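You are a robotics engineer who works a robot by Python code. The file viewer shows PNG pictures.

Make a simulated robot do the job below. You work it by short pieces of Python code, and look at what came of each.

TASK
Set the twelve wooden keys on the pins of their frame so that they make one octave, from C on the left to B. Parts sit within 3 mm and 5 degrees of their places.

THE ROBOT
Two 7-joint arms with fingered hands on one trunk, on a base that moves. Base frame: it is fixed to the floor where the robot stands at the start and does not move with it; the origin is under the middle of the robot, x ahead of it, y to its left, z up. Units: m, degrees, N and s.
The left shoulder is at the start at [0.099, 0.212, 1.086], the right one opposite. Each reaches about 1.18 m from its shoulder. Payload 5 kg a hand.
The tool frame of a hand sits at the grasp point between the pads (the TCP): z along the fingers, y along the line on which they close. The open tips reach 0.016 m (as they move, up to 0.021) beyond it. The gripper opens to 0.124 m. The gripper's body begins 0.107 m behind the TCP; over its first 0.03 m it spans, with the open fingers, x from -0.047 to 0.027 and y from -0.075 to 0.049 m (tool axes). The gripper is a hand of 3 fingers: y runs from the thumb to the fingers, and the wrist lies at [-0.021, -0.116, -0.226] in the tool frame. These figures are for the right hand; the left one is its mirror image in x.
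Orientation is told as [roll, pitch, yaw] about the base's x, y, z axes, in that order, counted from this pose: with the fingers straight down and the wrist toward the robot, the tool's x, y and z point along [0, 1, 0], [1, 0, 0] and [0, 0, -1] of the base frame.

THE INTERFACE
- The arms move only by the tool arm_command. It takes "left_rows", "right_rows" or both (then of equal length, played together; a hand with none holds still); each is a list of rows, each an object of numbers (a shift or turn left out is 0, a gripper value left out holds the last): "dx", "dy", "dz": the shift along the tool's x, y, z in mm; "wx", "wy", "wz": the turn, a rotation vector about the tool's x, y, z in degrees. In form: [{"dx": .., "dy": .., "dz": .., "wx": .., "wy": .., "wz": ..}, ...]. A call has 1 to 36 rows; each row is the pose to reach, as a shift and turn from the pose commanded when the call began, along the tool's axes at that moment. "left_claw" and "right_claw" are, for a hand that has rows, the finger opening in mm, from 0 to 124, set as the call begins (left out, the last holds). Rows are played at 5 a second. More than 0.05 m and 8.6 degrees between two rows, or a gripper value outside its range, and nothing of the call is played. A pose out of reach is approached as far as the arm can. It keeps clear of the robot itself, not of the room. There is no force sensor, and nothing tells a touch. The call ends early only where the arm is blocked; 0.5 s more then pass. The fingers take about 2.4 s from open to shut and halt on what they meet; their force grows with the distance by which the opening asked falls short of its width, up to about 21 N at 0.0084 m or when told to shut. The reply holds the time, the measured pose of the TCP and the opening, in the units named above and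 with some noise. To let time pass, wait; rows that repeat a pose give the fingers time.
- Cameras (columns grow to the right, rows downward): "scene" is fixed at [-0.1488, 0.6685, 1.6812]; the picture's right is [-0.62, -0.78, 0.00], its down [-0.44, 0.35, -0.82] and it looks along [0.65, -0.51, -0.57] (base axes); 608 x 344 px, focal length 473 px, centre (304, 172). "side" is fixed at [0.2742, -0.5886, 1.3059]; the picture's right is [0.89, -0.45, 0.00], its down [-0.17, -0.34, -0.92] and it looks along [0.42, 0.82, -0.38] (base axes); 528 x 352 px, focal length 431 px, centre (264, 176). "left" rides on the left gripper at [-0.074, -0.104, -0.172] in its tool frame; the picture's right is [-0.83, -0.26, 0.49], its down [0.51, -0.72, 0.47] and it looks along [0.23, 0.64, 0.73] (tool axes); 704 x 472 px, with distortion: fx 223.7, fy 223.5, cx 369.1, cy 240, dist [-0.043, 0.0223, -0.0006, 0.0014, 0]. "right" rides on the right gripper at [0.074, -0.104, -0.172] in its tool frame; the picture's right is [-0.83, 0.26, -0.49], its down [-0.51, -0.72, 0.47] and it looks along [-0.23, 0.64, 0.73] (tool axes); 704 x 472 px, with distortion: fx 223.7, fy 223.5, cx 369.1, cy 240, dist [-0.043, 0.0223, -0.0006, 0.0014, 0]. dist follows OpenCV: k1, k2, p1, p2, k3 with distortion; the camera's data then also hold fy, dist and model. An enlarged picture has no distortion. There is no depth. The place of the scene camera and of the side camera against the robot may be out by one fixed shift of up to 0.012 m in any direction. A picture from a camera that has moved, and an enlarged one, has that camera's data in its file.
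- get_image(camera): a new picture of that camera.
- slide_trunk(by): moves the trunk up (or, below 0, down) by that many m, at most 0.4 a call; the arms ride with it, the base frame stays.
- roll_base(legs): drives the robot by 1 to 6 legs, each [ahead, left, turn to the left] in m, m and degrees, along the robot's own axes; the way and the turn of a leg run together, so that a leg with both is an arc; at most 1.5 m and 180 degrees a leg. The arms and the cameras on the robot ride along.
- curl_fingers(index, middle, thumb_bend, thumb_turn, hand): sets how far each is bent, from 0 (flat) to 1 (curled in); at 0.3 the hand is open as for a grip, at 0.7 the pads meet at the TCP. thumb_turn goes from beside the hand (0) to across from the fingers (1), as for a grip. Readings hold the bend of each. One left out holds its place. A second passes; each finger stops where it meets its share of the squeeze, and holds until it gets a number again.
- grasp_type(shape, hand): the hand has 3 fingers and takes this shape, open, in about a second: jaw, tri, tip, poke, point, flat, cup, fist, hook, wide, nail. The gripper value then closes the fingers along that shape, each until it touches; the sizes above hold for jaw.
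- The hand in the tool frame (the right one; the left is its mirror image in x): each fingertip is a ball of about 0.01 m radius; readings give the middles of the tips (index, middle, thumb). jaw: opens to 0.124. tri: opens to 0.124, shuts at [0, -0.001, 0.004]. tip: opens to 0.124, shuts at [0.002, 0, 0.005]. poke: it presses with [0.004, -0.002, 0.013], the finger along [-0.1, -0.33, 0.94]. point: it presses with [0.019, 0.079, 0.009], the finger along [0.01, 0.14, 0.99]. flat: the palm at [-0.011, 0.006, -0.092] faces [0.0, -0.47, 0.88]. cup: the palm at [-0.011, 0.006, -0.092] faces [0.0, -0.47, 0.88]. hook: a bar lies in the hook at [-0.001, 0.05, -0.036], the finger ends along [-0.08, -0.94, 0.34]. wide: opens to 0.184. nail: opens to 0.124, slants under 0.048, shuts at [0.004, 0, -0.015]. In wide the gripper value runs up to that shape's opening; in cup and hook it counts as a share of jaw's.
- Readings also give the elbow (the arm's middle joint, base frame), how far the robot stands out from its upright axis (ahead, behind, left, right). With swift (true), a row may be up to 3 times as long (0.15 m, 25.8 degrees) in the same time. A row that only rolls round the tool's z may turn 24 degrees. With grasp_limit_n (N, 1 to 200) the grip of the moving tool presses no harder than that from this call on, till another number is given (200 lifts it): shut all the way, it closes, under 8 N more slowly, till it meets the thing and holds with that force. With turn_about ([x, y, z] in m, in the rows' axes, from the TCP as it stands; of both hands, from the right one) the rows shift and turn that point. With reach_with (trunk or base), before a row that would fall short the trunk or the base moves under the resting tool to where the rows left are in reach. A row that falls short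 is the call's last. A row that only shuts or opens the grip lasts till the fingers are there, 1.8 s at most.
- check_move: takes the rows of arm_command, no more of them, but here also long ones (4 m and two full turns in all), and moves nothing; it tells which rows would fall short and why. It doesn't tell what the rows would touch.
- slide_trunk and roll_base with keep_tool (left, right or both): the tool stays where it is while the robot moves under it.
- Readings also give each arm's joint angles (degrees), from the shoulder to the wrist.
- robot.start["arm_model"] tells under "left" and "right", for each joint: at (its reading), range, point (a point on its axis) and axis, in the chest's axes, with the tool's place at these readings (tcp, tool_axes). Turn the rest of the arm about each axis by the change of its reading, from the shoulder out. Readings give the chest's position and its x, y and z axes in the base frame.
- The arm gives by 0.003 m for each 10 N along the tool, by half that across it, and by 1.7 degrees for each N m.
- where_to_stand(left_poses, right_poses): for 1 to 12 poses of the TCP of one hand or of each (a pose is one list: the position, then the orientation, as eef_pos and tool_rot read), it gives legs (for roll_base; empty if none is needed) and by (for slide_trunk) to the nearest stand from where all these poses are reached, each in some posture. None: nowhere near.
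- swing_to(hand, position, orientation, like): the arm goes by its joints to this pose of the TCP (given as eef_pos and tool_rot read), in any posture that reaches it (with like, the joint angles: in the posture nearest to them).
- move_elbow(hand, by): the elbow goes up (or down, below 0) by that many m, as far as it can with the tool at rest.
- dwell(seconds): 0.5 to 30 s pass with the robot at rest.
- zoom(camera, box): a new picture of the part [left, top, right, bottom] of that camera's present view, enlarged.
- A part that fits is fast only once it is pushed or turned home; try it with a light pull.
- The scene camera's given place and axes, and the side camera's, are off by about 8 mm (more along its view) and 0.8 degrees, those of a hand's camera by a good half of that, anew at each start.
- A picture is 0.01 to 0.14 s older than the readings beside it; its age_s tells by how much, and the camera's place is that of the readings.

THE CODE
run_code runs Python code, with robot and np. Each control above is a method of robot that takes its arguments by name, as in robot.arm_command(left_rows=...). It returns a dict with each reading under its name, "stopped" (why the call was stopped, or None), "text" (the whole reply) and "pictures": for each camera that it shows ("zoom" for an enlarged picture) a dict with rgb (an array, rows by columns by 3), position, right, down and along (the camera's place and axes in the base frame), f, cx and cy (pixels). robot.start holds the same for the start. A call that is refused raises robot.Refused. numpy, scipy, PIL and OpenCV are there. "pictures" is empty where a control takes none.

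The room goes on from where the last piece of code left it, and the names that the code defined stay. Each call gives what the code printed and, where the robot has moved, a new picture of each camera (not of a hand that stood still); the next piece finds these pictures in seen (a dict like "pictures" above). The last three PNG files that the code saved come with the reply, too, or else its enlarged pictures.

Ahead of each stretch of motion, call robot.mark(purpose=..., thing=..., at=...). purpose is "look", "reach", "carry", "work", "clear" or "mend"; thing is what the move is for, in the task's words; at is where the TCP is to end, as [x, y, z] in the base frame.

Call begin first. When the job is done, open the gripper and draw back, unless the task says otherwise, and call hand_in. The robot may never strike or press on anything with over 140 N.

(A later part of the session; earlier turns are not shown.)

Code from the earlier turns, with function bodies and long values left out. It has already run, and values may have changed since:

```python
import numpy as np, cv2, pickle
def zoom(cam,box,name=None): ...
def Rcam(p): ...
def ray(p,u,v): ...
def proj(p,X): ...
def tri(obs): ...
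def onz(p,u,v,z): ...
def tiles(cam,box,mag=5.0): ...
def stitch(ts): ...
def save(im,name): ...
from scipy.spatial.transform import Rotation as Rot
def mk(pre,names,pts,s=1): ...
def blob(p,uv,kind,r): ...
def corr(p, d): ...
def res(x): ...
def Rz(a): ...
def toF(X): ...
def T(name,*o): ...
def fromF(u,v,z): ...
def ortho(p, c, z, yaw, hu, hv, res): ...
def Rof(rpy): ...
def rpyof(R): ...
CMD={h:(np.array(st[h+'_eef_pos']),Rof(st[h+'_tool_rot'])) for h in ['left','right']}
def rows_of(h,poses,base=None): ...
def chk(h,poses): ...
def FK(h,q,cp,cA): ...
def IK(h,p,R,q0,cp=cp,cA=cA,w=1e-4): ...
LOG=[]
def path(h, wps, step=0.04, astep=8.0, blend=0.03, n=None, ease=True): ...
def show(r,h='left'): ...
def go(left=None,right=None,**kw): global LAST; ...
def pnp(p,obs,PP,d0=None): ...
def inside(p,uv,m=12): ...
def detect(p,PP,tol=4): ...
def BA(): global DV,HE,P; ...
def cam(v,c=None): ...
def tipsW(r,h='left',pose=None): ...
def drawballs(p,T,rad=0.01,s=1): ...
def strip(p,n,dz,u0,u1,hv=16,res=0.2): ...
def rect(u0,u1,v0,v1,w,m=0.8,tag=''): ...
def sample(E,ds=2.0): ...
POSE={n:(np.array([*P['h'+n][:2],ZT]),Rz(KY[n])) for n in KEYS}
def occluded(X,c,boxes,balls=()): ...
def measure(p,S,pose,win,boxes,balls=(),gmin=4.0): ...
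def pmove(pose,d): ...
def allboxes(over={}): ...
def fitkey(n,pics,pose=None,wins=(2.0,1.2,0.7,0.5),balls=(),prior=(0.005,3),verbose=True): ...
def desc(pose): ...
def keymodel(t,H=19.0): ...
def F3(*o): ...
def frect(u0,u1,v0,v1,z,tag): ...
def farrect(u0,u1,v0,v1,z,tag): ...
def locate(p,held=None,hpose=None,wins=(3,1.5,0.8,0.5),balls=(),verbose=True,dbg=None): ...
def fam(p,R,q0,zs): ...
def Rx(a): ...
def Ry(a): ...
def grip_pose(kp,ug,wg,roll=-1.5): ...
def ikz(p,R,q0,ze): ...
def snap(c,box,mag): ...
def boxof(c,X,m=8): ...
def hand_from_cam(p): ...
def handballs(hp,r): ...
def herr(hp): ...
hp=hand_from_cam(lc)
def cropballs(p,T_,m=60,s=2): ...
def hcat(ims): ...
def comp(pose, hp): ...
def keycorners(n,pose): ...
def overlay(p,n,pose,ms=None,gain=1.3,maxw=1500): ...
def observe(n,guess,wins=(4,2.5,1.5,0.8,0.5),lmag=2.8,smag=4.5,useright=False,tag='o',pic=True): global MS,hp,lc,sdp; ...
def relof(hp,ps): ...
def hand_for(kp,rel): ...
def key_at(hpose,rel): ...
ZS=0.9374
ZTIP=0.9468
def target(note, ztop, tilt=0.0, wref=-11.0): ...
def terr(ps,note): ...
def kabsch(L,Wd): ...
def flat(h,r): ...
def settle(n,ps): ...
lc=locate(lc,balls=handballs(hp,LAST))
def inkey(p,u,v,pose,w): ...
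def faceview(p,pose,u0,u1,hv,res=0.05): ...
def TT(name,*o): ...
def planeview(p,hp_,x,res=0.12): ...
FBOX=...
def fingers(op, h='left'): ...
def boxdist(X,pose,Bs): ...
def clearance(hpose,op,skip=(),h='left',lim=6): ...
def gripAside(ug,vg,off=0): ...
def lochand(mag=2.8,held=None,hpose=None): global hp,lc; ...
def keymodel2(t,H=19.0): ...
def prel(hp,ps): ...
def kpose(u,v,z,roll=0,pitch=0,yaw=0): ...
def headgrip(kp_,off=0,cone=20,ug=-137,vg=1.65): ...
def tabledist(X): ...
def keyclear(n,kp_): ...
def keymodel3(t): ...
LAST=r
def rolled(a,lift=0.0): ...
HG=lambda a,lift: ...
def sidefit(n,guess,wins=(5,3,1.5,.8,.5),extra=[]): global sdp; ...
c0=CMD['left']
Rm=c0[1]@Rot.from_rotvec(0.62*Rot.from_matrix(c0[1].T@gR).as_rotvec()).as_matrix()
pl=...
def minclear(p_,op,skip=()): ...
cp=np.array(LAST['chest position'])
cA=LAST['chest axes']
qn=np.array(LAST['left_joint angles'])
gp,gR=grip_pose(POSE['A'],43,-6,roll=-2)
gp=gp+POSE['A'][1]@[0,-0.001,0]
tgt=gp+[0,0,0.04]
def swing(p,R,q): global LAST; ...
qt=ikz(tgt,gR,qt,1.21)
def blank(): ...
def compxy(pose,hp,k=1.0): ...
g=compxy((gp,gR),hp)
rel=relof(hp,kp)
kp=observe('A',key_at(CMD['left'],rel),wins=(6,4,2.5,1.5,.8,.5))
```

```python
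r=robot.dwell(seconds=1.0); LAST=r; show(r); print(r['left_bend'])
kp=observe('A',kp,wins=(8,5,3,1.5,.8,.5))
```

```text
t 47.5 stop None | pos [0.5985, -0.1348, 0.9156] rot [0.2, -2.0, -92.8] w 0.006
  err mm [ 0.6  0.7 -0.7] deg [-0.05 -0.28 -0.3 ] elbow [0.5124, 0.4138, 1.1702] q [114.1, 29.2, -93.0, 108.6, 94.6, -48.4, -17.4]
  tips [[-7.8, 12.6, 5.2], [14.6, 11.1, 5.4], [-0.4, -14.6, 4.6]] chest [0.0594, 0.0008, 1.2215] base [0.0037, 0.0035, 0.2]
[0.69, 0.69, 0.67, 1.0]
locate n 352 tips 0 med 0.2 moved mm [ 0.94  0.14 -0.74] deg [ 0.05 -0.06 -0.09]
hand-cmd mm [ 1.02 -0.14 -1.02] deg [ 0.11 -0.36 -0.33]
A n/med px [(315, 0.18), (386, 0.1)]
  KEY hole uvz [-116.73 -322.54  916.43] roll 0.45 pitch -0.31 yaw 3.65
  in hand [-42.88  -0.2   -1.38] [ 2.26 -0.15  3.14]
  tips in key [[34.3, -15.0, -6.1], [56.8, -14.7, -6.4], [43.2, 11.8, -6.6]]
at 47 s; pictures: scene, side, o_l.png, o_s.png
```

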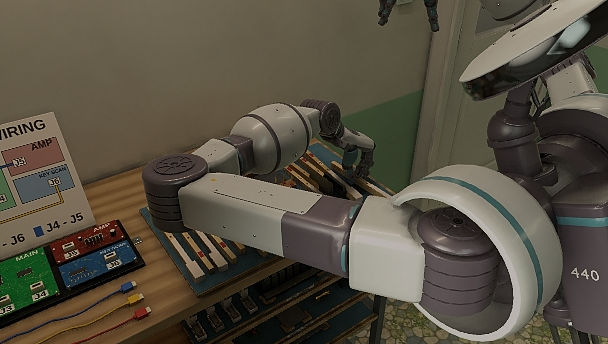

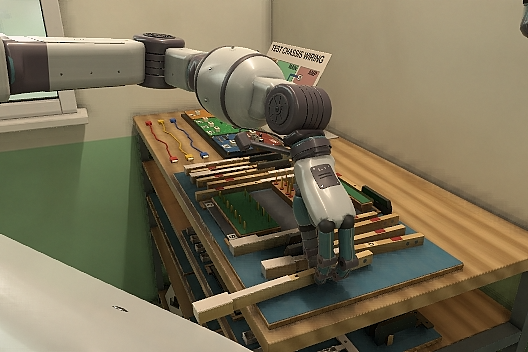

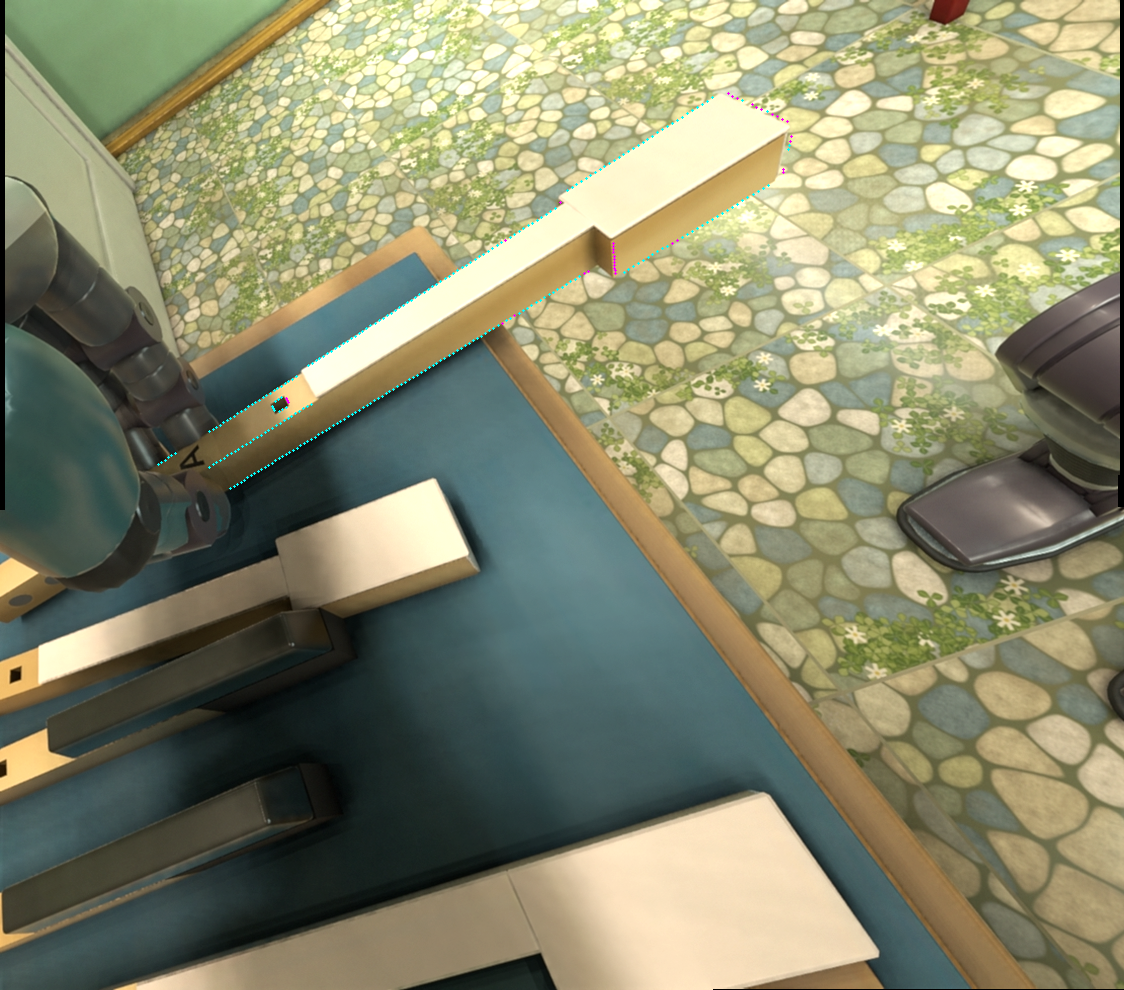

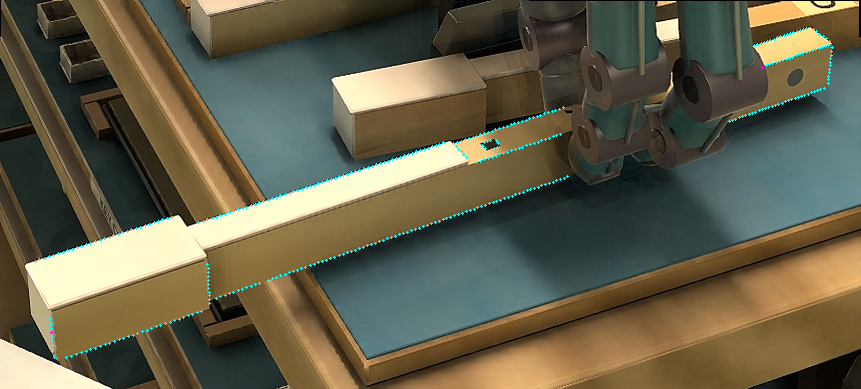

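```python
rel=relof(hp,kp); hov=hand_for(target('A',ZTIP+0.019+0.006),rel); c0=CMD['left']
Rm=c0[1]@Rot.from_rotvec(0.3*Rot.from_matrix(c0[1].T@hov[1]).as_rotvec()).as_matrix()
pl=path('left',[(c0[0]+[0.01,0.005,0.062],Rm),(hov[0]+[-0.015,-0.03,0.008],hov[1]),hov],step=0.025,blend=0.04); print(len(pl),[keyclear('A',key_at(p_,rel)) for p_ in pl])
r=go(left=pl)
if r['left_gripper_width']>0.003:
    kp=observe('A',key_at(CMD['left'],rel),wins=(6,4,2.5,1.5,.8,.5)); terr(kp,'A')
```

```text
13 [('D', 16.1), ('D', 20.7), ('D', 38.9), ('K5', 44.6), ('K5', 37.6), ('K5', 37.3), ('K4', 37.3), ('K4', 37.3), ('pins', 34.0), ('pins', 17.0), ('pins', 11.3), ('pins', 7.8), ('pins', 6.1)]
t 50.4 stop None | pos [0.727, 0.053, 0.9697] rot [0.1, -2.4, -96.4] w 0.0057
  err mm [ 0.2  0.5 -0.7] deg [-0.14 -0.11  0.08] elbow [0.4595, 0.5007, 1.1749] q [113.4, 41.0, -84.2, 93.0, 115.1, -65.1, -50.8]
  tips [[-7.8, 12.6, 5.2], [14.6, 11.1, 5.4], [-0.4, -14.6, 4.6]] chest [0.0593, 0.0008, 1.2211] base [0.0037, 0.0035, 0.2]
locate n 1198 tips 18 med 0.21 moved mm [-1.16  1.01 -1.24] deg [ 0.09 -0.01  0.01]
hand-cmd mm [-0.18  0.05 -1.01] deg [-0.02 -0.12  0.03]
A n/med px [(289, 0.13), (415, 0.09)]
  KEY hole uvz [   0.24 -124.62  970.29] roll 0.27 pitch -0.06 yaw -0.37
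  in hand [-42.38  -0.17  -0.89] [ 2.5  -0.09  2.73]
  tips in key [[33.9, -14.7, -5.5], [56.4, -14.2, -5.8], [42.6, 12.2, -6.1]]
  hole bottom-pin [ 0.27 -0.04  4.54] hole top-pin [ 0.25 -0.13 23.54] front slot-pin [ 0.28  0.81 25.4 ] over seat 32.89
at 50 s; pictures: scene, left, side, o_l.png, o_s.png
```

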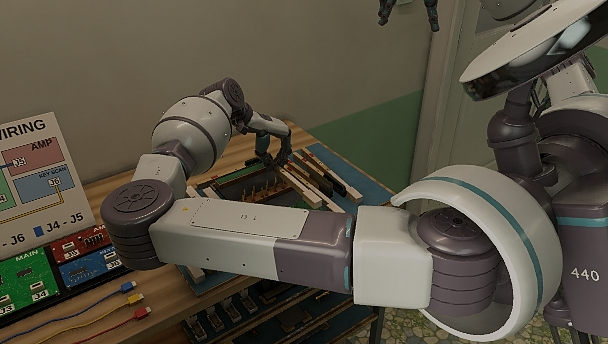

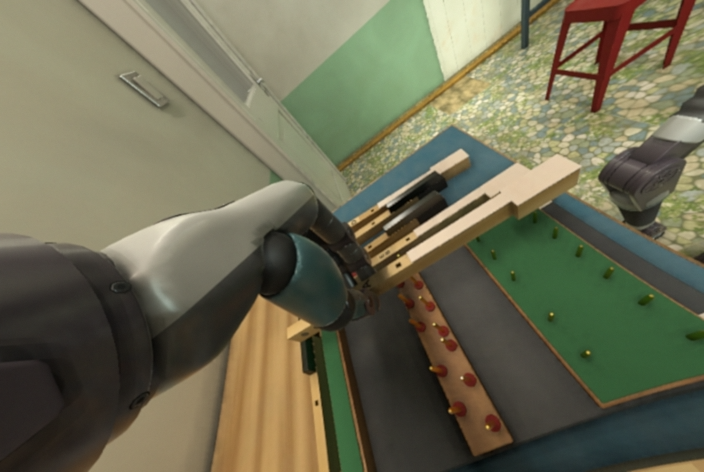

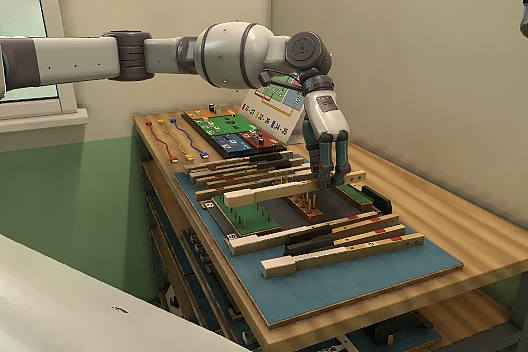

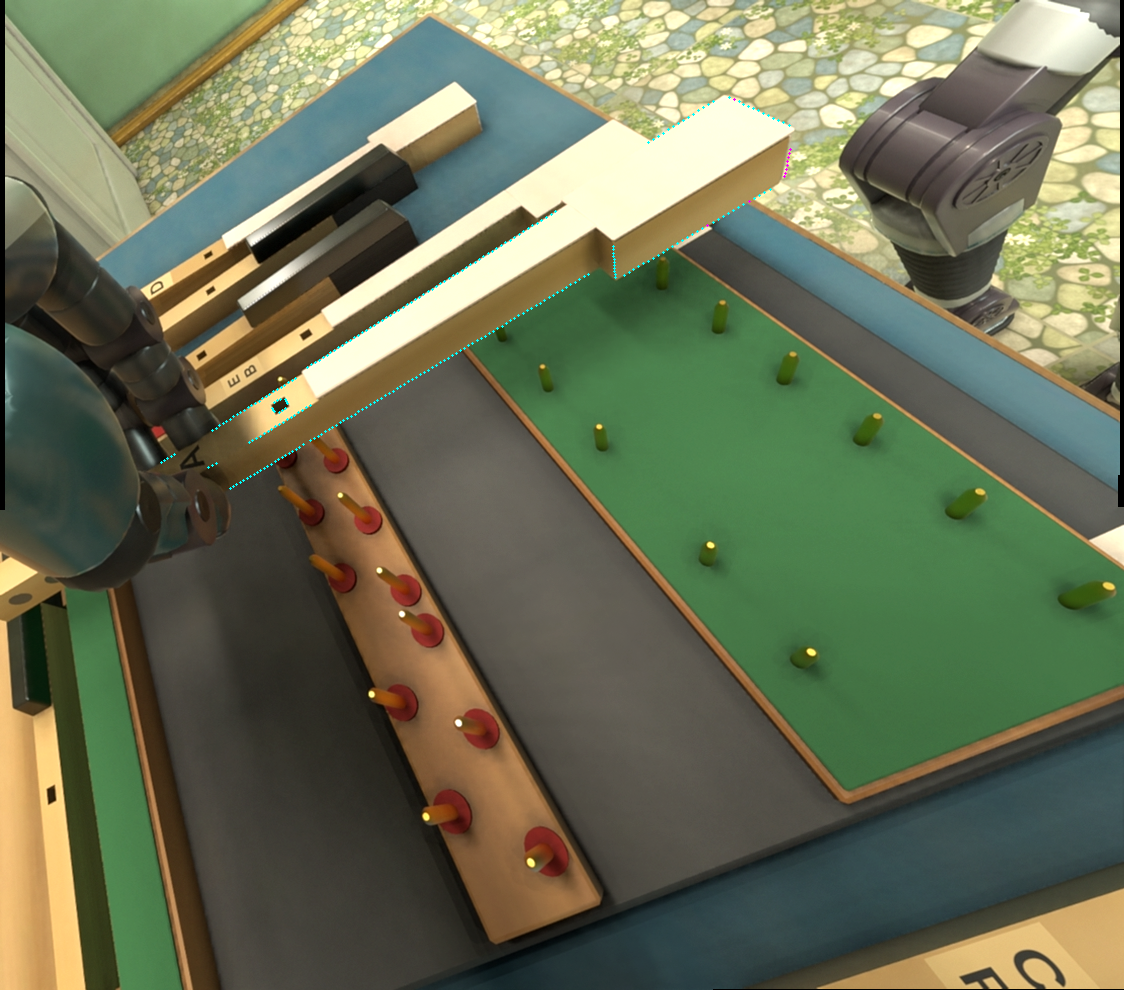

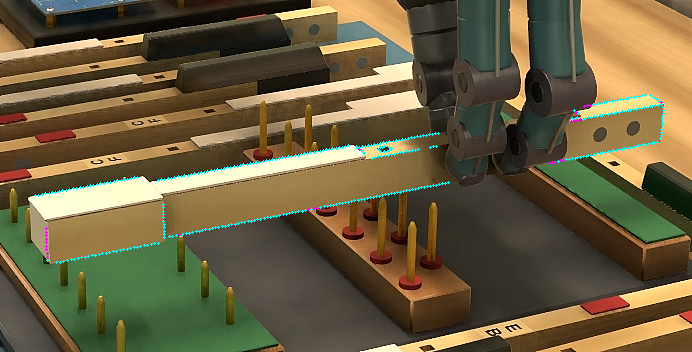

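```python
def cmd_for_key(tp,kp_now):
    # command that moves the held key from its measured pose to tp
    dR=tp[1]@kp_now[1].T; return tp[0]+dR@(CMD['left'][0]-kp_now[0]),dR@CMD['left'][1]
k0=kp; rel=relof(hp,kp)
g1=cmd_for_key(target('A',ZTIP+0.019+0.002),k0); g2=cmd_for_key(target('A',ZS+0.010),k0)
pl=[g1]+[(g1[0]+(g2[0]-g1[0])*t,g2[1]) for t in(0.2,0.5,0.8,1.0)]
r=go(left=pl)
kp=observe('A',target('A',ZS+0.011),wins=(3,2,1.2,.8,.5)); terr(kp,'A')
```

```text
t 51.6 stop None | pos [0.7275, 0.0533, 0.9471] rot [0.0, -2.4, -96.3] w 0.0057
  err mm [ 0.9  0.4 -0.4] deg [ 0.13 -0.09 -0.19] elbow [0.4598, 0.4961, 1.1655] q [111.7, 40.9, -84.3, 92.9, 114.0, -64.1, -51.5]
  tips [[-7.8, 12.6, 5.2], [14.6, 11.1, 5.4], [-0.4, -14.6, 4.6]] chest [0.0603, 0.0012, 1.2216] base [0.0037, 0.0035, 0.2]
locate n 1156 tips 18 med 0.21 moved mm [-0.22  1.63  0.46] deg [ 0.17 -0.01  0.07]
hand-cmd mm [ 0.12  0.07 -0.32] deg [ 0.31 -0.23 -0.26]
A n/med px [(316, 0.12), (407, 0.09)]
  KEY hole uvz [   0.4  -124.15  947.98] roll 0.25 pitch -0.10 yaw -0.31
  in hand [-42.34  -0.2   -0.91] [ 2.46 -0.09  2.73]
  tips in key [[33.9, -14.7, -5.5], [56.3, -14.3, -5.8], [42.6, 12.1, -6.1]]
  hole bottom-pin [  0.44   0.43 -17.76] hole top-pin [0.41 0.35 1.24] front slot-pin [0.45 1.16 3.  ] over seat 10.58
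at 52 s; pictures: scene, left, side, o_l.png, o_s.png
```

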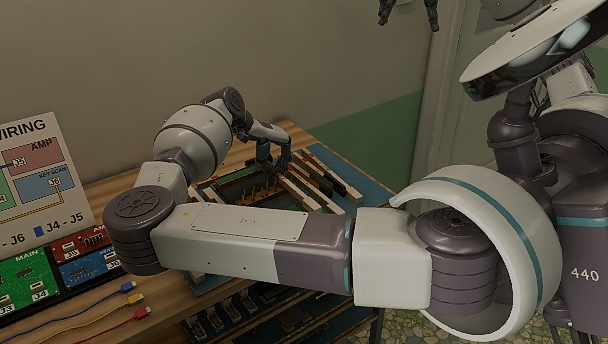

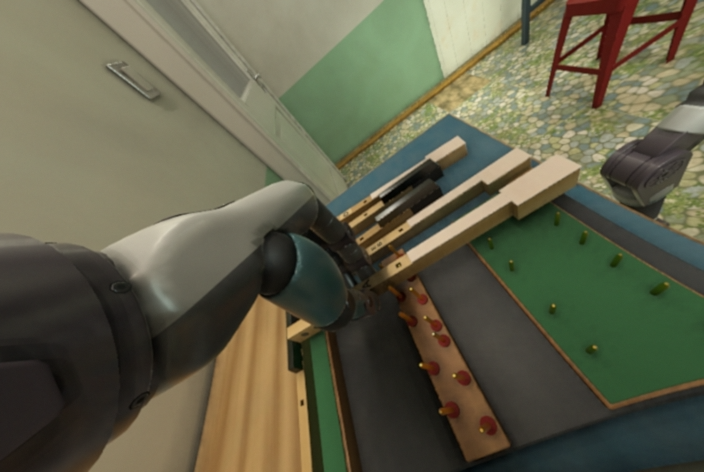

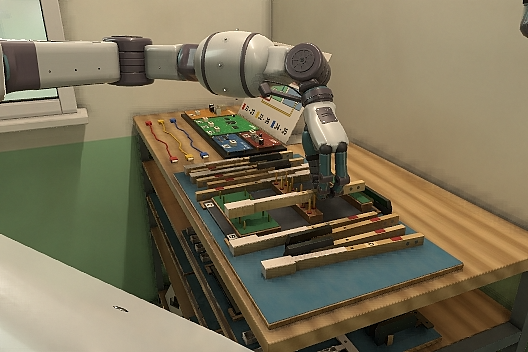

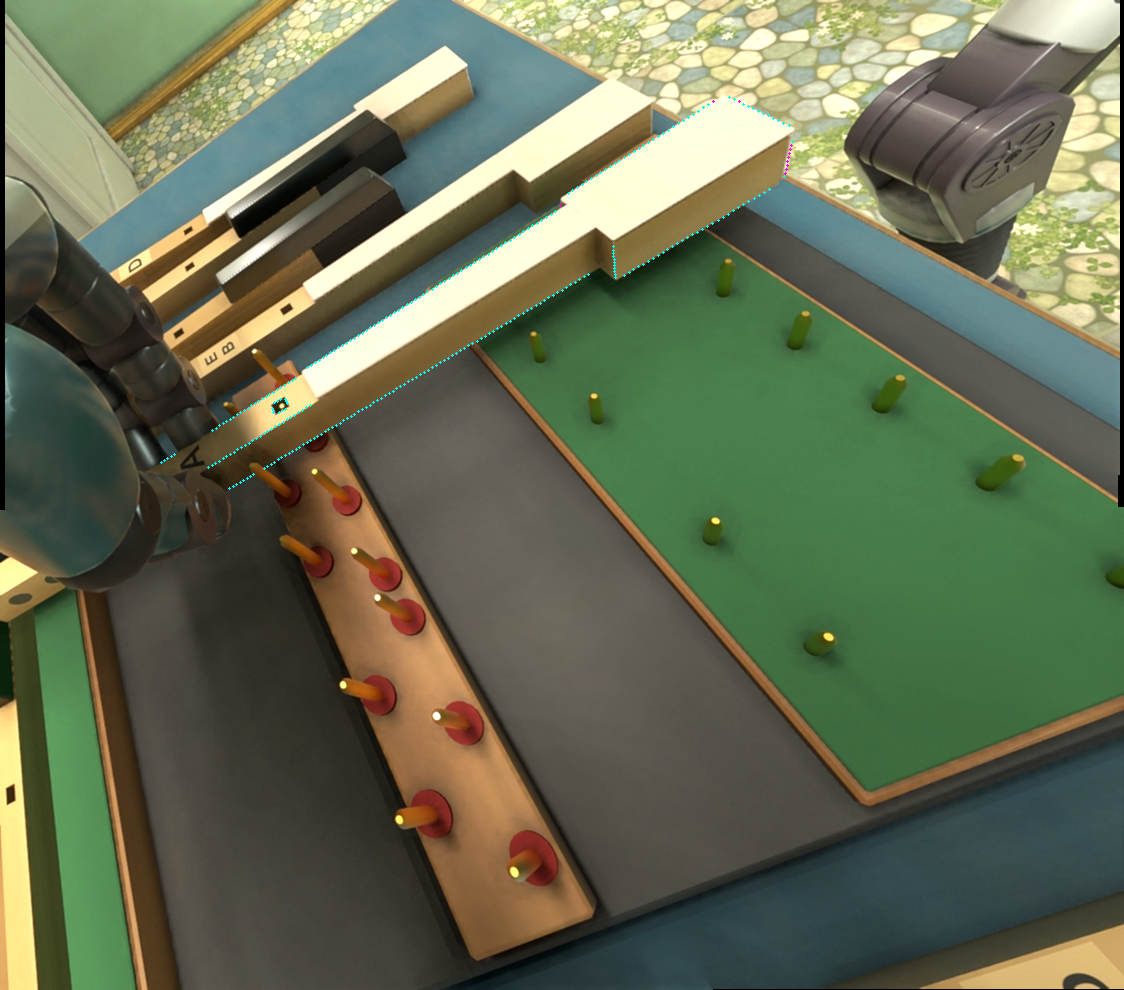

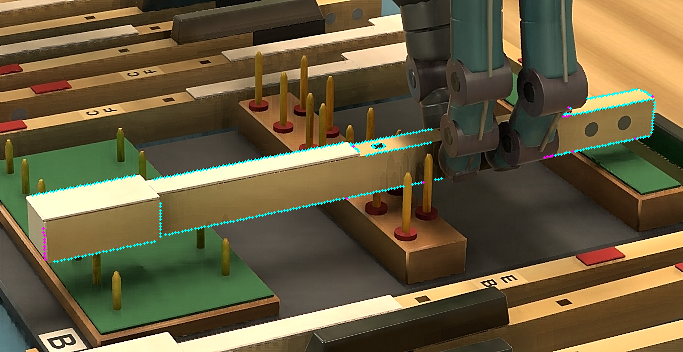

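```python
k0=kp
g1=cmd_for_key(target('A',ZS+0.0095),k0); g2=cmd_for_key(target('A',ZS+0.0008),k0)
r=go(left=[g1,g1]+[(g1[0]+(g2[0]-g1[0])*t,g2[1]) for t in(0.35,0.75,1.0)])
kp=observe('A',target('A',ZS+0.001),wins=(3,2,1.2,.8,.5)); terr(kp,'A')
```

```text
t 53.1 stop None | pos [0.7252, 0.052, 0.9379] rot [-0.2, -2.7, -95.8] w 0.0057
  err mm [-1.  -0.8  0.3] deg [ 0.1   0.03 -0.01] elbow [0.4591, 0.4989, 1.1608] q [112.1, 41.2, -85.5, 93.1, 114.6, -62.8, -51.6]
  tips [[-7.8, 12.6, 5.2], [14.6, 11.1, 5.4], [-0.4, -15.0, 4.4]] chest [0.0598, -0.0009, 1.218] base [0.0037, 0.0035, 0.2]
locate n 1060 tips 17 med 0.21 moved mm [-0.53  1.05 -0.37] deg [0.12 0.06 0.19]
hand-cmd mm [-0.6  -0.06  0.56] deg [ 0.18 -0.05 -0.06]
A n/med px [(311, 0.13), (409, 0.11)]
  KEY hole uvz [  -0.74 -124.77  939.21] roll -0.07 pitch 0.21 yaw 0.10
  in hand [-42.34  -0.24  -0.9 ] [ 2.51 -0.05  2.62]
  tips in key [[33.9, -14.7, -5.5], [56.4, -14.2, -5.7], [42.6, 12.6, -5.9]]
  hole bottom-pin [ -0.8   -0.3  -26.54] hole top-pin [-0.73 -0.27 -7.54] front slot-pin [-0.8  -0.52 -5.06] over seat 1.81
at 53 s; pictures: scene, left, side, o_l.png, o_s.png
```

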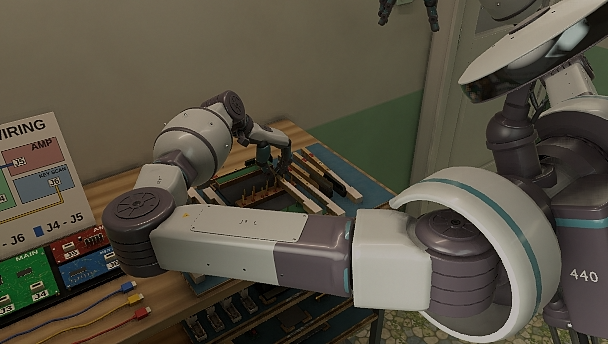

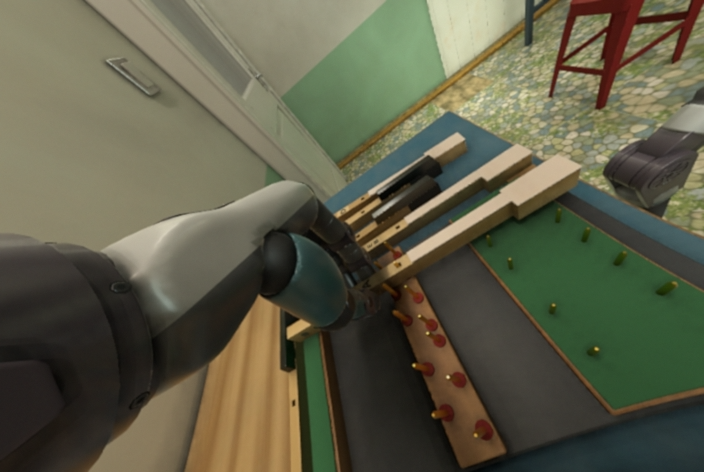

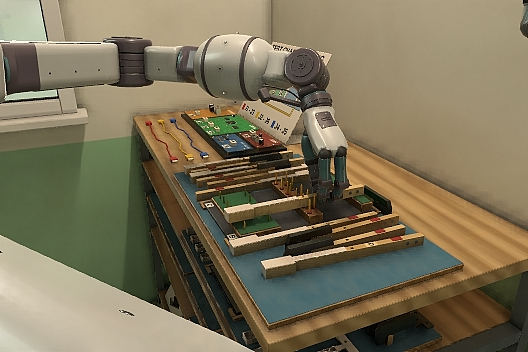

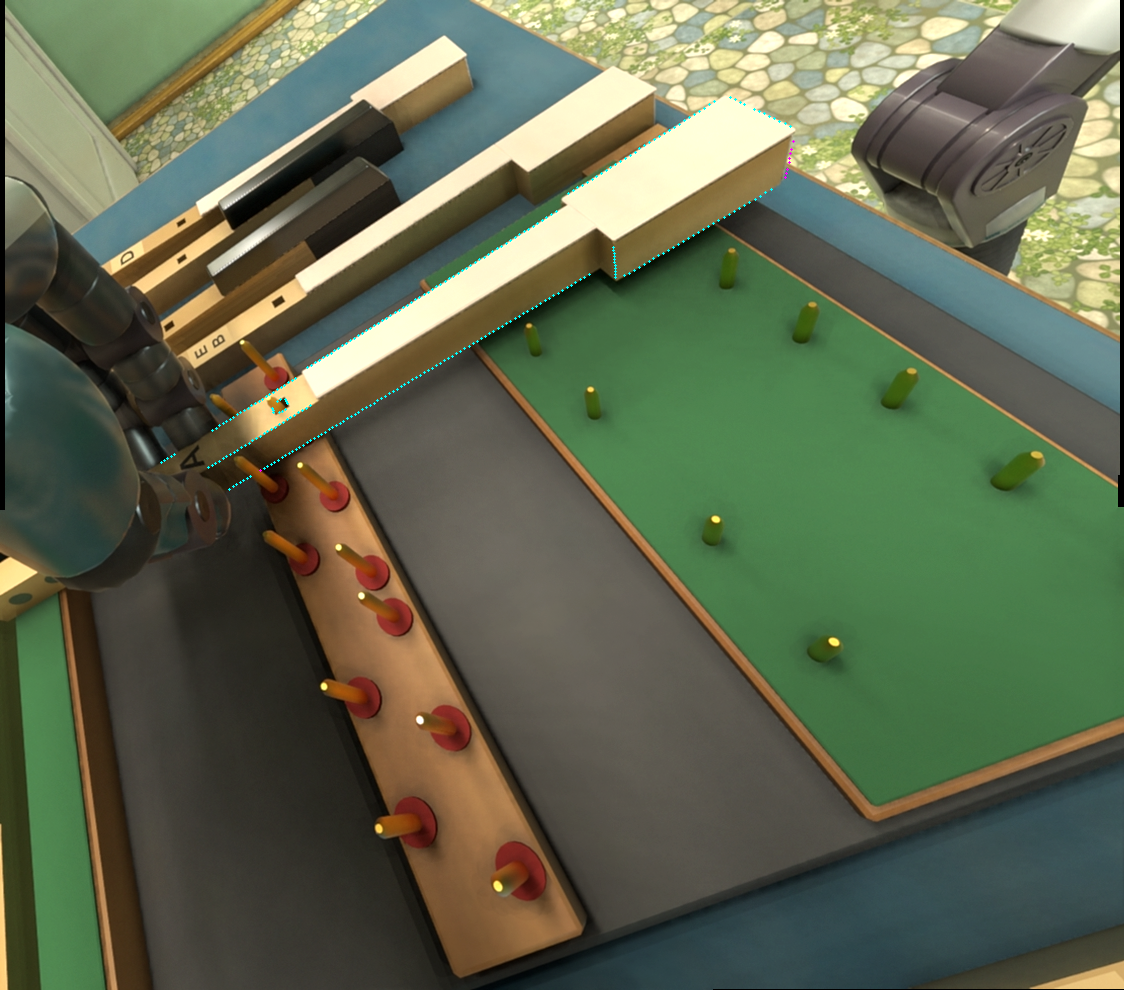

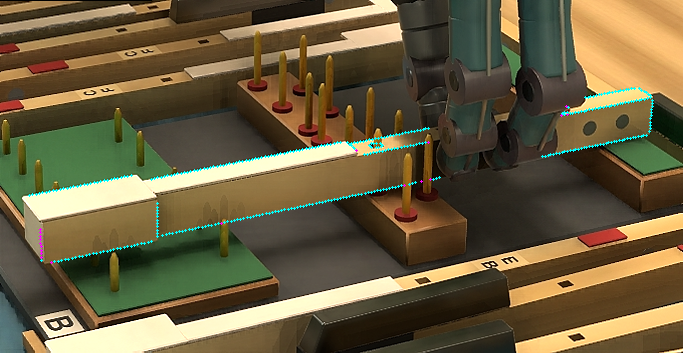

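```python
robot.mark(purpose='clear',thing='wooden key A',at=(CMD['left'][0]+[0,0,0.04]).round(4).tolist())
r=go(left=[CMD['left']],left_claw=23)
kp=observe('A',target('A',ZS),wins=(2,1.2,.8,.5),pic=False); terr(kp,'A'); POSE['A']=kp
for n in ['D','K5','K4','EB2']:
    ps,_,_=fitkey(n,[snap('side',boxof('side',keycorners(n,POSE[n]),6),4),lc],wins=(1.5,.8,.5),balls=handballs(hp,LAST)); print('  ',desc(ps)); POSE[n]=settle(n,ps)
FBOX=np.vstack([FBOX,np.array([((-172,15.3,891),(-133,21.5,898)),((111,15.3,891),(150,21.5,898)),((-172,-172.7,891),(-133,-166.5,898)),((111,-172.7,891),(150,-166.5,898)),((143,-172.7,891),(150,-135,898)),((143,-15,891),(150,21.5,898))])/1000])
for ug in (98,101,104):
    g=grip_pose(POSE['K4'],ug,-5.5,roll=-2); print(ug,clearance(g,21),clearance(g,23))
blank()
```

```text
t 54.4 stop None | pos [0.7255, 0.0519, 0.9377] rot [-0.2, -2.7, -95.8] w 0.0227
  err mm [-0.7 -0.9  0.1] deg [ 0.1   0.03 -0.01] elbow [0.4591, 0.4989, 1.1608] q [112.1, 41.2, -85.5, 93.0, 114.6, -62.8, -51.6]
  tips [[-8.9, 21.2, 5.1], [14.4, 21.2, 4.6], [1.0, -22.7, 3.8]] chest [0.06, -0.0009, 1.218] base [0.0037, 0.0035, 0.2]
locate n 1032 tips 18 med 0.21 moved mm [-0.47  0.97 -0.41] deg [0.12 0.06 0.19]
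hand-cmd mm [-0.31 -0.13  0.39] deg [ 0.18 -0.02 -0.06]
A n/med px [(340, 0.16), (391, 0.09)]
  KEY hole uvz [  -0.34 -124.73  937.73] roll 0.29 pitch -0.03 yaw -0.37
  in hand [-42.24  -0.4    0.41] [ 2.88 -0.29  2.14]
  tips in key [[32.5, -23.0, -3.7], [55.8, -23.9, -3.3], [44.0, 20.5, -4.6]]
  hole bottom-pin [ -0.32  -0.14 -28.01] hole top-pin [-0.33 -0.23 -9.01] front slot-pin [-0.3   0.72 -7.06] over seat 0.33
D n/med px [(573, 0.08), (220, 0.12)]
   hole uvz [  10.31 -282.53  909.76] roll -0.34 pitch 0.01 yaw -4.98
K5 n/med px [(262, 0.07), (110, 0.23)]
   hole uvz [  18.15 -256.26  909.78] roll -0.46 pitch -0.01 yaw -0.30
K4 n/med px [(334, 0.1), (41, 0.16)]
   hole uvz [  37.37 -219.19  909.81] roll -0.42 pitch -0.03 yaw 1.87
EB2 n/med px [(393, 0.08), (317, 0.11)]
   hole uvz [ -14.55 -192.81  909.82] roll -0.02 pitch -0.02 yaw -0.01
98 {'EB2': [28.0, 34.4, -4.7], 'K4': [4.9, 5.1, 2.8], 'K5': [-0.7, 3.8, 43.6], 'mat': [0.7, 1.0, 0.3]} {'EB2': [29.0, 35.3, -4.7], 'K4': [5.9, 6.1, 3.8], 'K5': [-1.3, 3.4, 44.6], 'mat': [0.8, 1.1, 0.3]}
101 {'EB2': [28.0, 36.0, -1.7], 'K4': [4.9, 5.1, 2.8], 'K5': [-0.6, 6.1, 43.7], 'mat': [0.7, 1.0, 0.3]} {'EB2': [29.0, 36.8, -1.7], 'K4': [5.9, 6.1, 3.8], 'K5': [-1.2, 5.8, 44.7], 'mat': [0.8, 1.1, 0.3]}
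104 {'EB2': [28.3, 37.7, 1.3], 'K4': [4.9, 5.1, 2.8], 'K5': [-0.6, 8.6, 43.9], 'mat': [0.7, 1.0, 0.3]} {'EB2': [29.3, 38.5, 1.3], 'K4': [5.9, 6.1, 3.8], 'K5': [-1.1, 8.3, 44.9], 'mat': [0.8, 1.1, 0.3]}
at 54 s; pictures: scene, left, side, x.png
```

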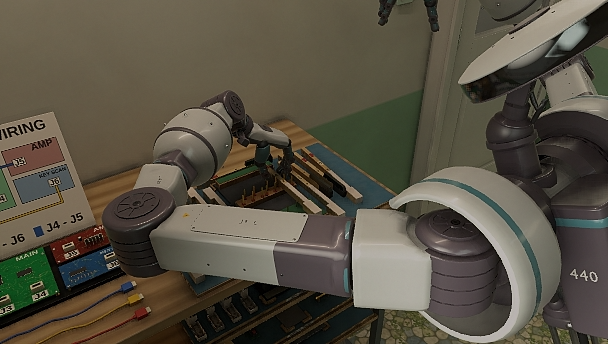

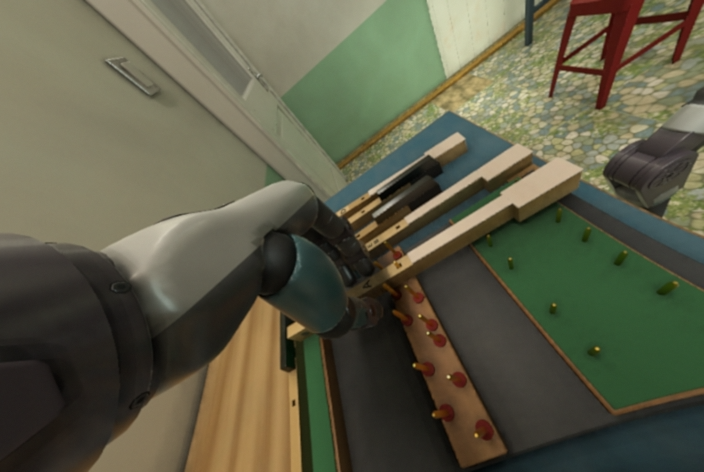

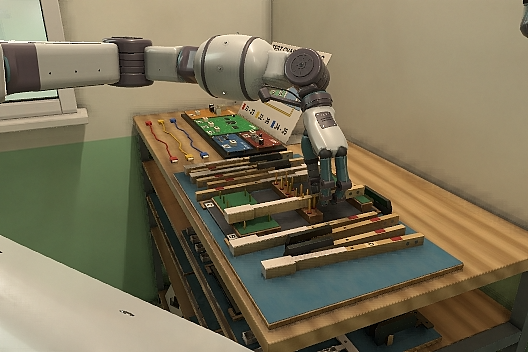

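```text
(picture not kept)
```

```python
def pick_pose(n,ug,wg,roll=-2,dv=0):
    p,R=grip_pose(POSE[n],ug,wg,roll); return p+POSE[n][1]@[0,dv/1000,0],R
def approach(g,op,name,zc=None,above=0.03,step=0.035,astep=8,via=None):
    c0=CMD['left']; pre=(g[0]+[0,0,above],g[1]); zc=zc or max(0.975,c0[0][2]+0.02)
    wps=[(np.array([*c0[0][:2],zc]),c0[1])]+(via or [])+[(np.array([*g[0][:2],max(zc,pre[0][2]+0.012)]),g[1]),pre]
    pl=path('left',wps,step=step,astep=astep,blend=0.03)
    mc=[minclear(p_,op) for p_ in pl]; print(len(pl),'rows; clear',mc[:3],min(mc[3:],key=lambda x:x[1]))
    robot.mark(purpose='reach',thing=name,at=g[0].round(4).tolist())
    go(left=pl,left_claw=op); lochand(); blank()
G_=pick_pose('K4',103.5,-5.5,dv=1.2); print(clearance(G_,21))
approach(G_,21,'black wooden key for A sharp')
```

```text
{'EB2': [27.0, 36.5, 0.8], 'K4': [3.7, 3.9, 4.0], 'K5': [0.3, 8.7, 45.0], 'mat': [0.7, 1.0, 0.3]}
8 rows; clear [('A', 3.4), ('pins', 17.0), ('A', 19.3)] ('EB2', 13.3)
t 56.5 stop None | pos [0.8188, -0.0415, 0.9395] rot [0.0, -1.9, -91.3] w 0.0212
  err mm [-0.7  0.4  0.7] deg [ 0.1  -0.    0.17] elbow [0.5208, 0.3846, 1.1647] q [113.0, 25.6, -85.4, 74.1, 112.8, -62.8, -50.2]
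  tips [[-9.0, 19.6, 4.3], [14.6, 20.0, 4.7], [0.4, -21.2, 4.2]] chest [0.0603, -0.0004, 1.2212] base [0.0037, 0.0035, 0.2]
locate n 2122 tips 6 med 0.12 moved mm [-0.16  0.24 -0.4 ] deg [0.08 0.07 0.07]
hand-cmd mm [-0.31  0.3   0.48] deg [ 0.21 -0.03  0.1 ]
at 56 s; pictures: scene, left, side, x.png
```

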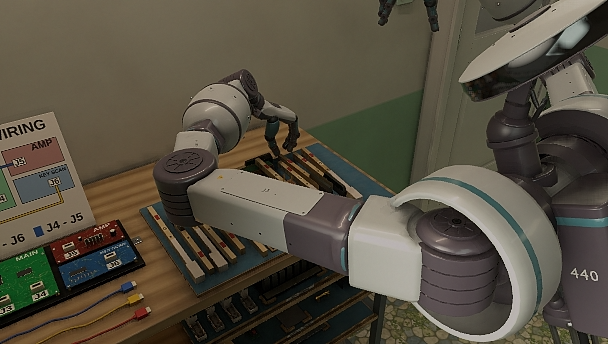

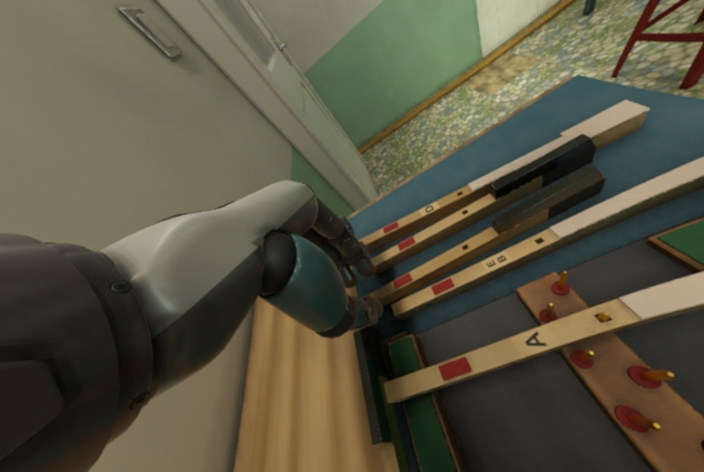

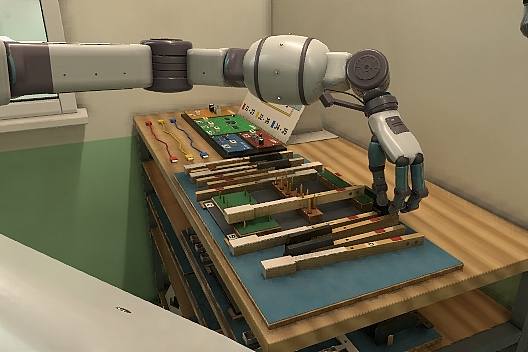

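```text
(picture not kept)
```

```python
def grasp(n,g,lift=0.012,name=None,at=None):
    global kp,rel
    gc=comp(g,hp); go(left=path('left',[gc],step=0.014)); go(left=[gc],left_claw=0)
    kp=observe(n,POSE[n],pic=False); rel=relof(hp,kp); blank()
    return gc
gc=grasp('K4',G_)
robot.mark(purpose='carry',thing='black wooden key for A sharp',at=hand_for(target('As',ZS+0.01,4),rel)[0].round(4).tolist())
r=go(left=path('left',[(gc[0]+[0,0,0.012],gc[1])],n=4))
k_=key_at(CMD['left'],rel)
def yawed(k_,hpose,a,pit=0): 
    dR=Rot.from_rotvec(k_[1]@np.radians([0,pit,a])).as_matrix(); return hpose[0]+dR@(k_[0]-hpose[0]),dR@k_[1]
kp=observe('K4',yawed(k_,CMD['left'],1.5,-1),wins=(9,6,4,2.5,1.5,.8,.5))
```

```text
t 58.1 stop None | pos [0.8185, -0.0418, 0.9084] rot [-0.2, -2.0, -91.6] w 0.0212
  err mm [-1.3  0.4  0.1] deg [ 0.21  0.17 -0.04] elbow [0.5234, 0.3823, 1.1474] q [110.9, 25.2, -85.8, 73.0, 112.4, -61.7, -52.0]
  tips [[-9.0, 19.6, 4.3], [14.6, 20.0, 4.7], [0.4, -21.2, 4.2]] chest [0.0599, 0.0006, 1.2213] base [0.0037, 0.0035, 0.2]
t 59.4 stop None | pos [0.8186, -0.0413, 0.9081] rot [-0.1, -1.9, -91.6] w 0.0054
  err mm [-1.2  0.9 -0.2] deg [ 0.31  0.07 -0.04] elbow [0.5234, 0.3823, 1.1474] q [110.9, 25.2, -85.8, 73.0, 112.3, -61.7, -52.0]
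  tips [[-7.8, 11.1, 4.8], [15.5, 11.2, 4.7], [0.4, -15.1, 3.6]] chest [0.0599, 0.0006, 1.2213] base [0.0037, 0.0035, 0.2]
locate n 1534 tips 4 med 0.14 moved mm [-0.35 -0.01  0.5 ] deg [0.19 0.07 0.  ]
hand-cmd mm [-0.64  0.82  0.65] deg [ 0.37  0.08 -0.13]
K4 n/med px [(340, 0.11), (256, 0.05)]
  KEY hole uvz [  37.61 -219.2   909.91] roll 0.13 pitch -0.07 yaw 3.34
  in hand [-102.91    0.81   -0.68] [ 1.96 -0.23  1.69]
  tips in key [[94.7, -13.3, -5.4], [118.0, -14.1, -5.4], [103.7, 12.7, -5.1]]
t 60.5 stop None | pos [0.8208, -0.0415, 0.9208] rot [0.1, -2.1, -91.7] w 0.0053
  err mm [1.  0.7 0.5] deg [ 0.1  -0.13 -0.13] elbow [0.521, 0.3848, 1.1523] q [111.4, 25.3, -85.3, 73.3, 112.3, -62.3, -51.5]
  tips [[-7.8, 11.1, 4.8], [15.5, 11.2, 4.7], [0.4, -15.1, 3.6]] chest [0.0602, 0.0003, 1.2213] base [0.0037, 0.0035, 0.2]
locate n 1578 tips 6 med 0.13 moved mm [-0.87  1.95 -0.13] deg [0.13 0.18 0.06]
hand-cmd mm [0.16 0.24 0.25] deg [ 0.24  0.   -0.11]
K4 n/med px [(360, 0.17), (269, 0.11)]
  KEY hole uvz [  38.38 -219.99  920.08] roll 0.65 pitch -0.84 yaw 3.39
  in hand [-102.98    1.      0.62] [ 2.62 -0.94  1.71]
  tips in key [[94.8, -13.2, -5.1], [118.0, -14.0, -5.4], [103.8, 12.8, -5.3]]
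at 61 s; pictures: scene, left, side, x.png, o_l.png, o_s.png
```

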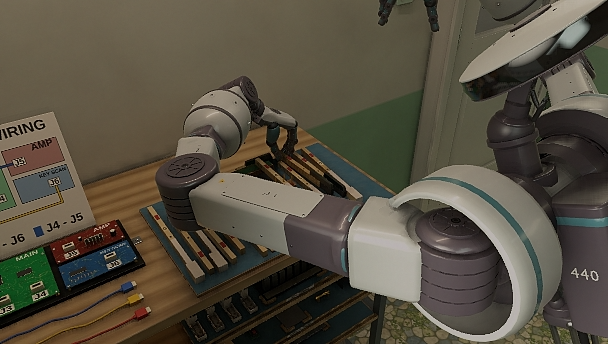

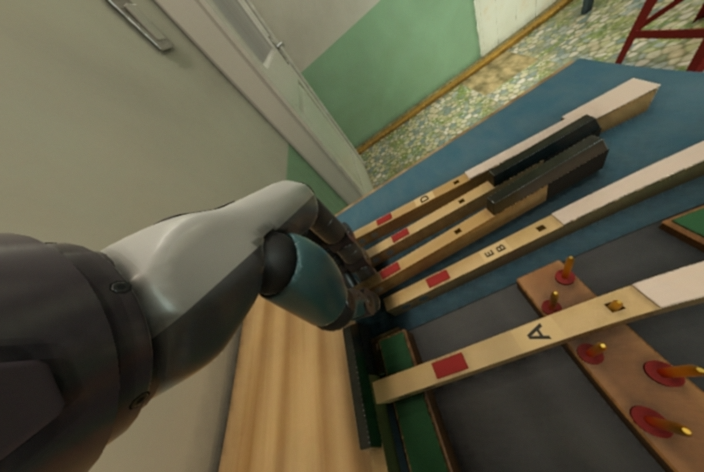

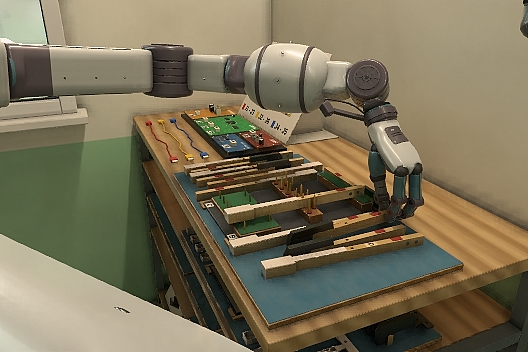

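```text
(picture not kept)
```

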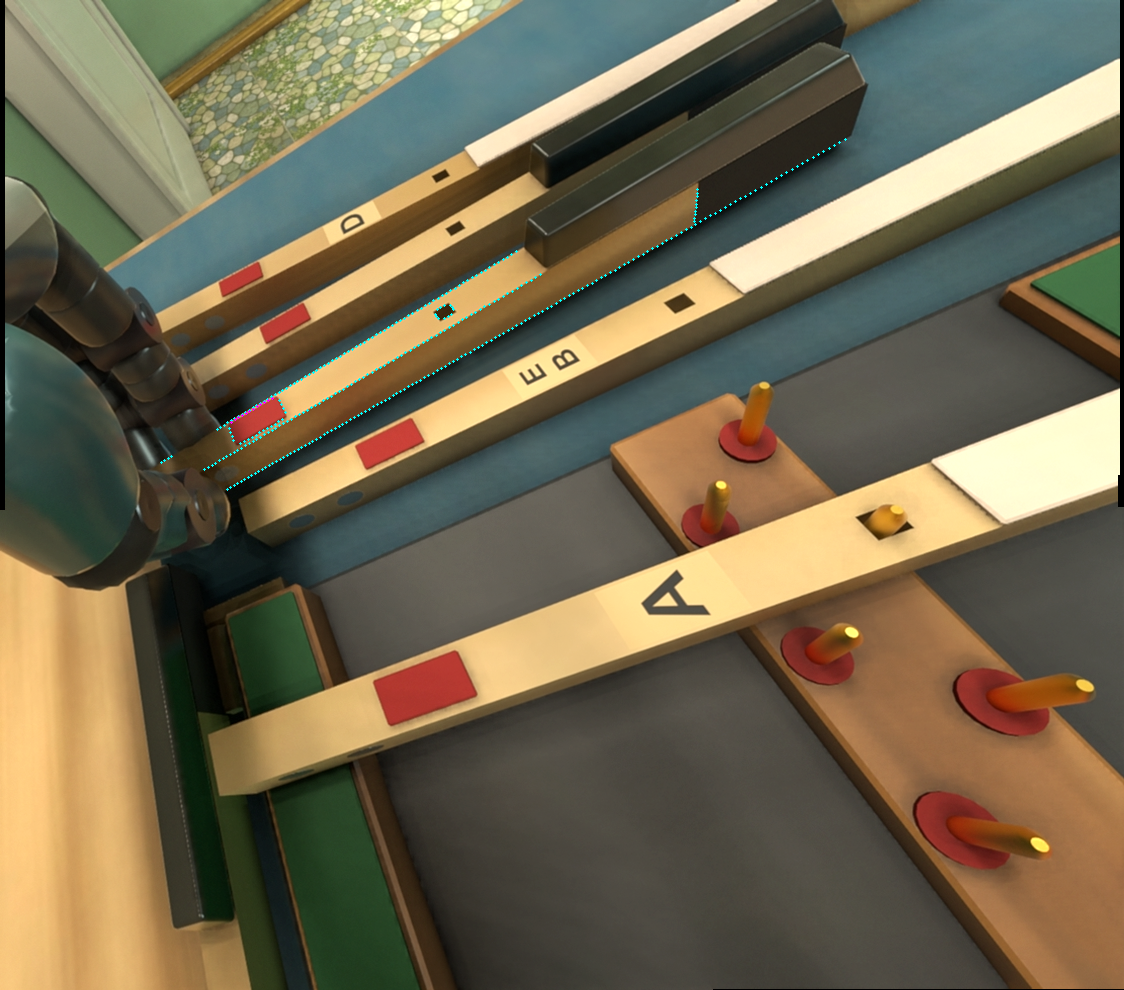

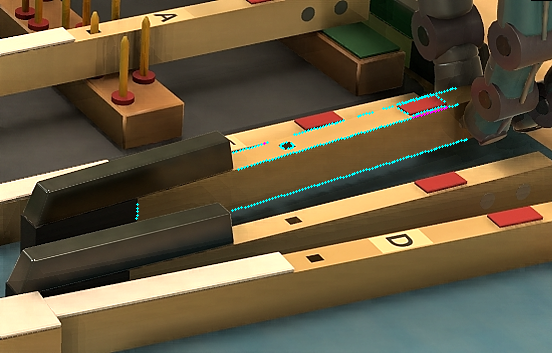

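```python
def carry(n,note,tilt,name,zup=None,gap=0.005,step=0.028,astep=7,via=None,obs=True):
    global kp,rel
    hov=hand_for(target(note,ZTIP+0.019+gap,tilt),rel); c0=CMD['left']
    Rm=c0[1]@Rot.from_rotvec(0.2*Rot.from_matrix(c0[1].T@hov[1]).as_rotvec()).as_matrix()
    zt=zup or hov[0][2]+0.012
    wps=via or [(np.array([*c0[0][:2],zt]),Rm)]
    pl=path('left',wps+[(np.array([*hov[0][:2],zt]),hov[1]),hov],step=step,astep=astep,blend=0.035)
    kc=[keyclear(n,key_at(p_,rel)) for p_ in pl]; print(len(pl),kc)
    if min(x[1] for x in kc[2:])<2.5: print('NOT MOVED'); return
    robot.mark(purpose='carry',thing=name,at=hand_for(target(note,ZS+0.01,tilt),rel)[0].round(4).tolist())
    r=go(left=pl)
    kp=observe(n,key_at(CMD['left'],rel),wins=(6,4,2.5,1.5,.8,.5)); terr(kp,note); rel=relof(hp,kp)
rel=relof(hp,kp)
carry('K4','As',4.5,'black wooden key for A sharp')
```

```text
8 [('EB2', 10.1), ('K5', 18.1), ('K5', 31.1), ('K3', 46.6), ('pins', 26.7), ('pins', 16.3), ('A', 10.3), ('A', 3.4)]
t 62.7 stop None | pos [0.8033, 0.0353, 0.9778] rot [3.5, -2.7, -95.4] w 0.0055
  err mm [ 0.4  0.2 -0.1] deg [-0.19  0.16 -0.16] elbow [0.491, 0.4565, 1.1762] q [114.5, 34.5, -83.7, 81.0, 115.3, -65.5, -56.3]
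  tips [[-7.8, 11.1, 4.8], [15.5, 11.2, 4.7], [0.4, -15.1, 3.6]] chest [0.0593, -0.0004, 1.2196] base [0.0037, 0.0035, 0.2]
locate n 1925 tips 14 med 0.15 moved mm [-0.9   1.19 -0.04] deg [ 0.17 -0.04  0.06]
hand-cmd mm [-0.28  0.68 -0.68] deg [-0.06  0.08 -0.23]
K4 n/med px [(352, 0.13), (349, 0.07)]
  KEY hole uvz [  16.83 -136.98  970.06] roll -0.32 pitch -4.49 yaw -0.18
  in hand [-102.96    1.04    0.83] [ 2.36 -1.01  1.75]
  tips in key [[94.7, -13.2, -5.1], [118.0, -14.0, -5.4], [103.7, 12.8, -5.1]]
  hole bottom-pin [0.35 0.91 4.35] hole top-pin [-1.14  1.02 23.29] front slot-pin [ 0.65  1.22 17.67] over seat 32.66
at 63 s; pictures: scene, left, side, o_l.png, o_s.png
```

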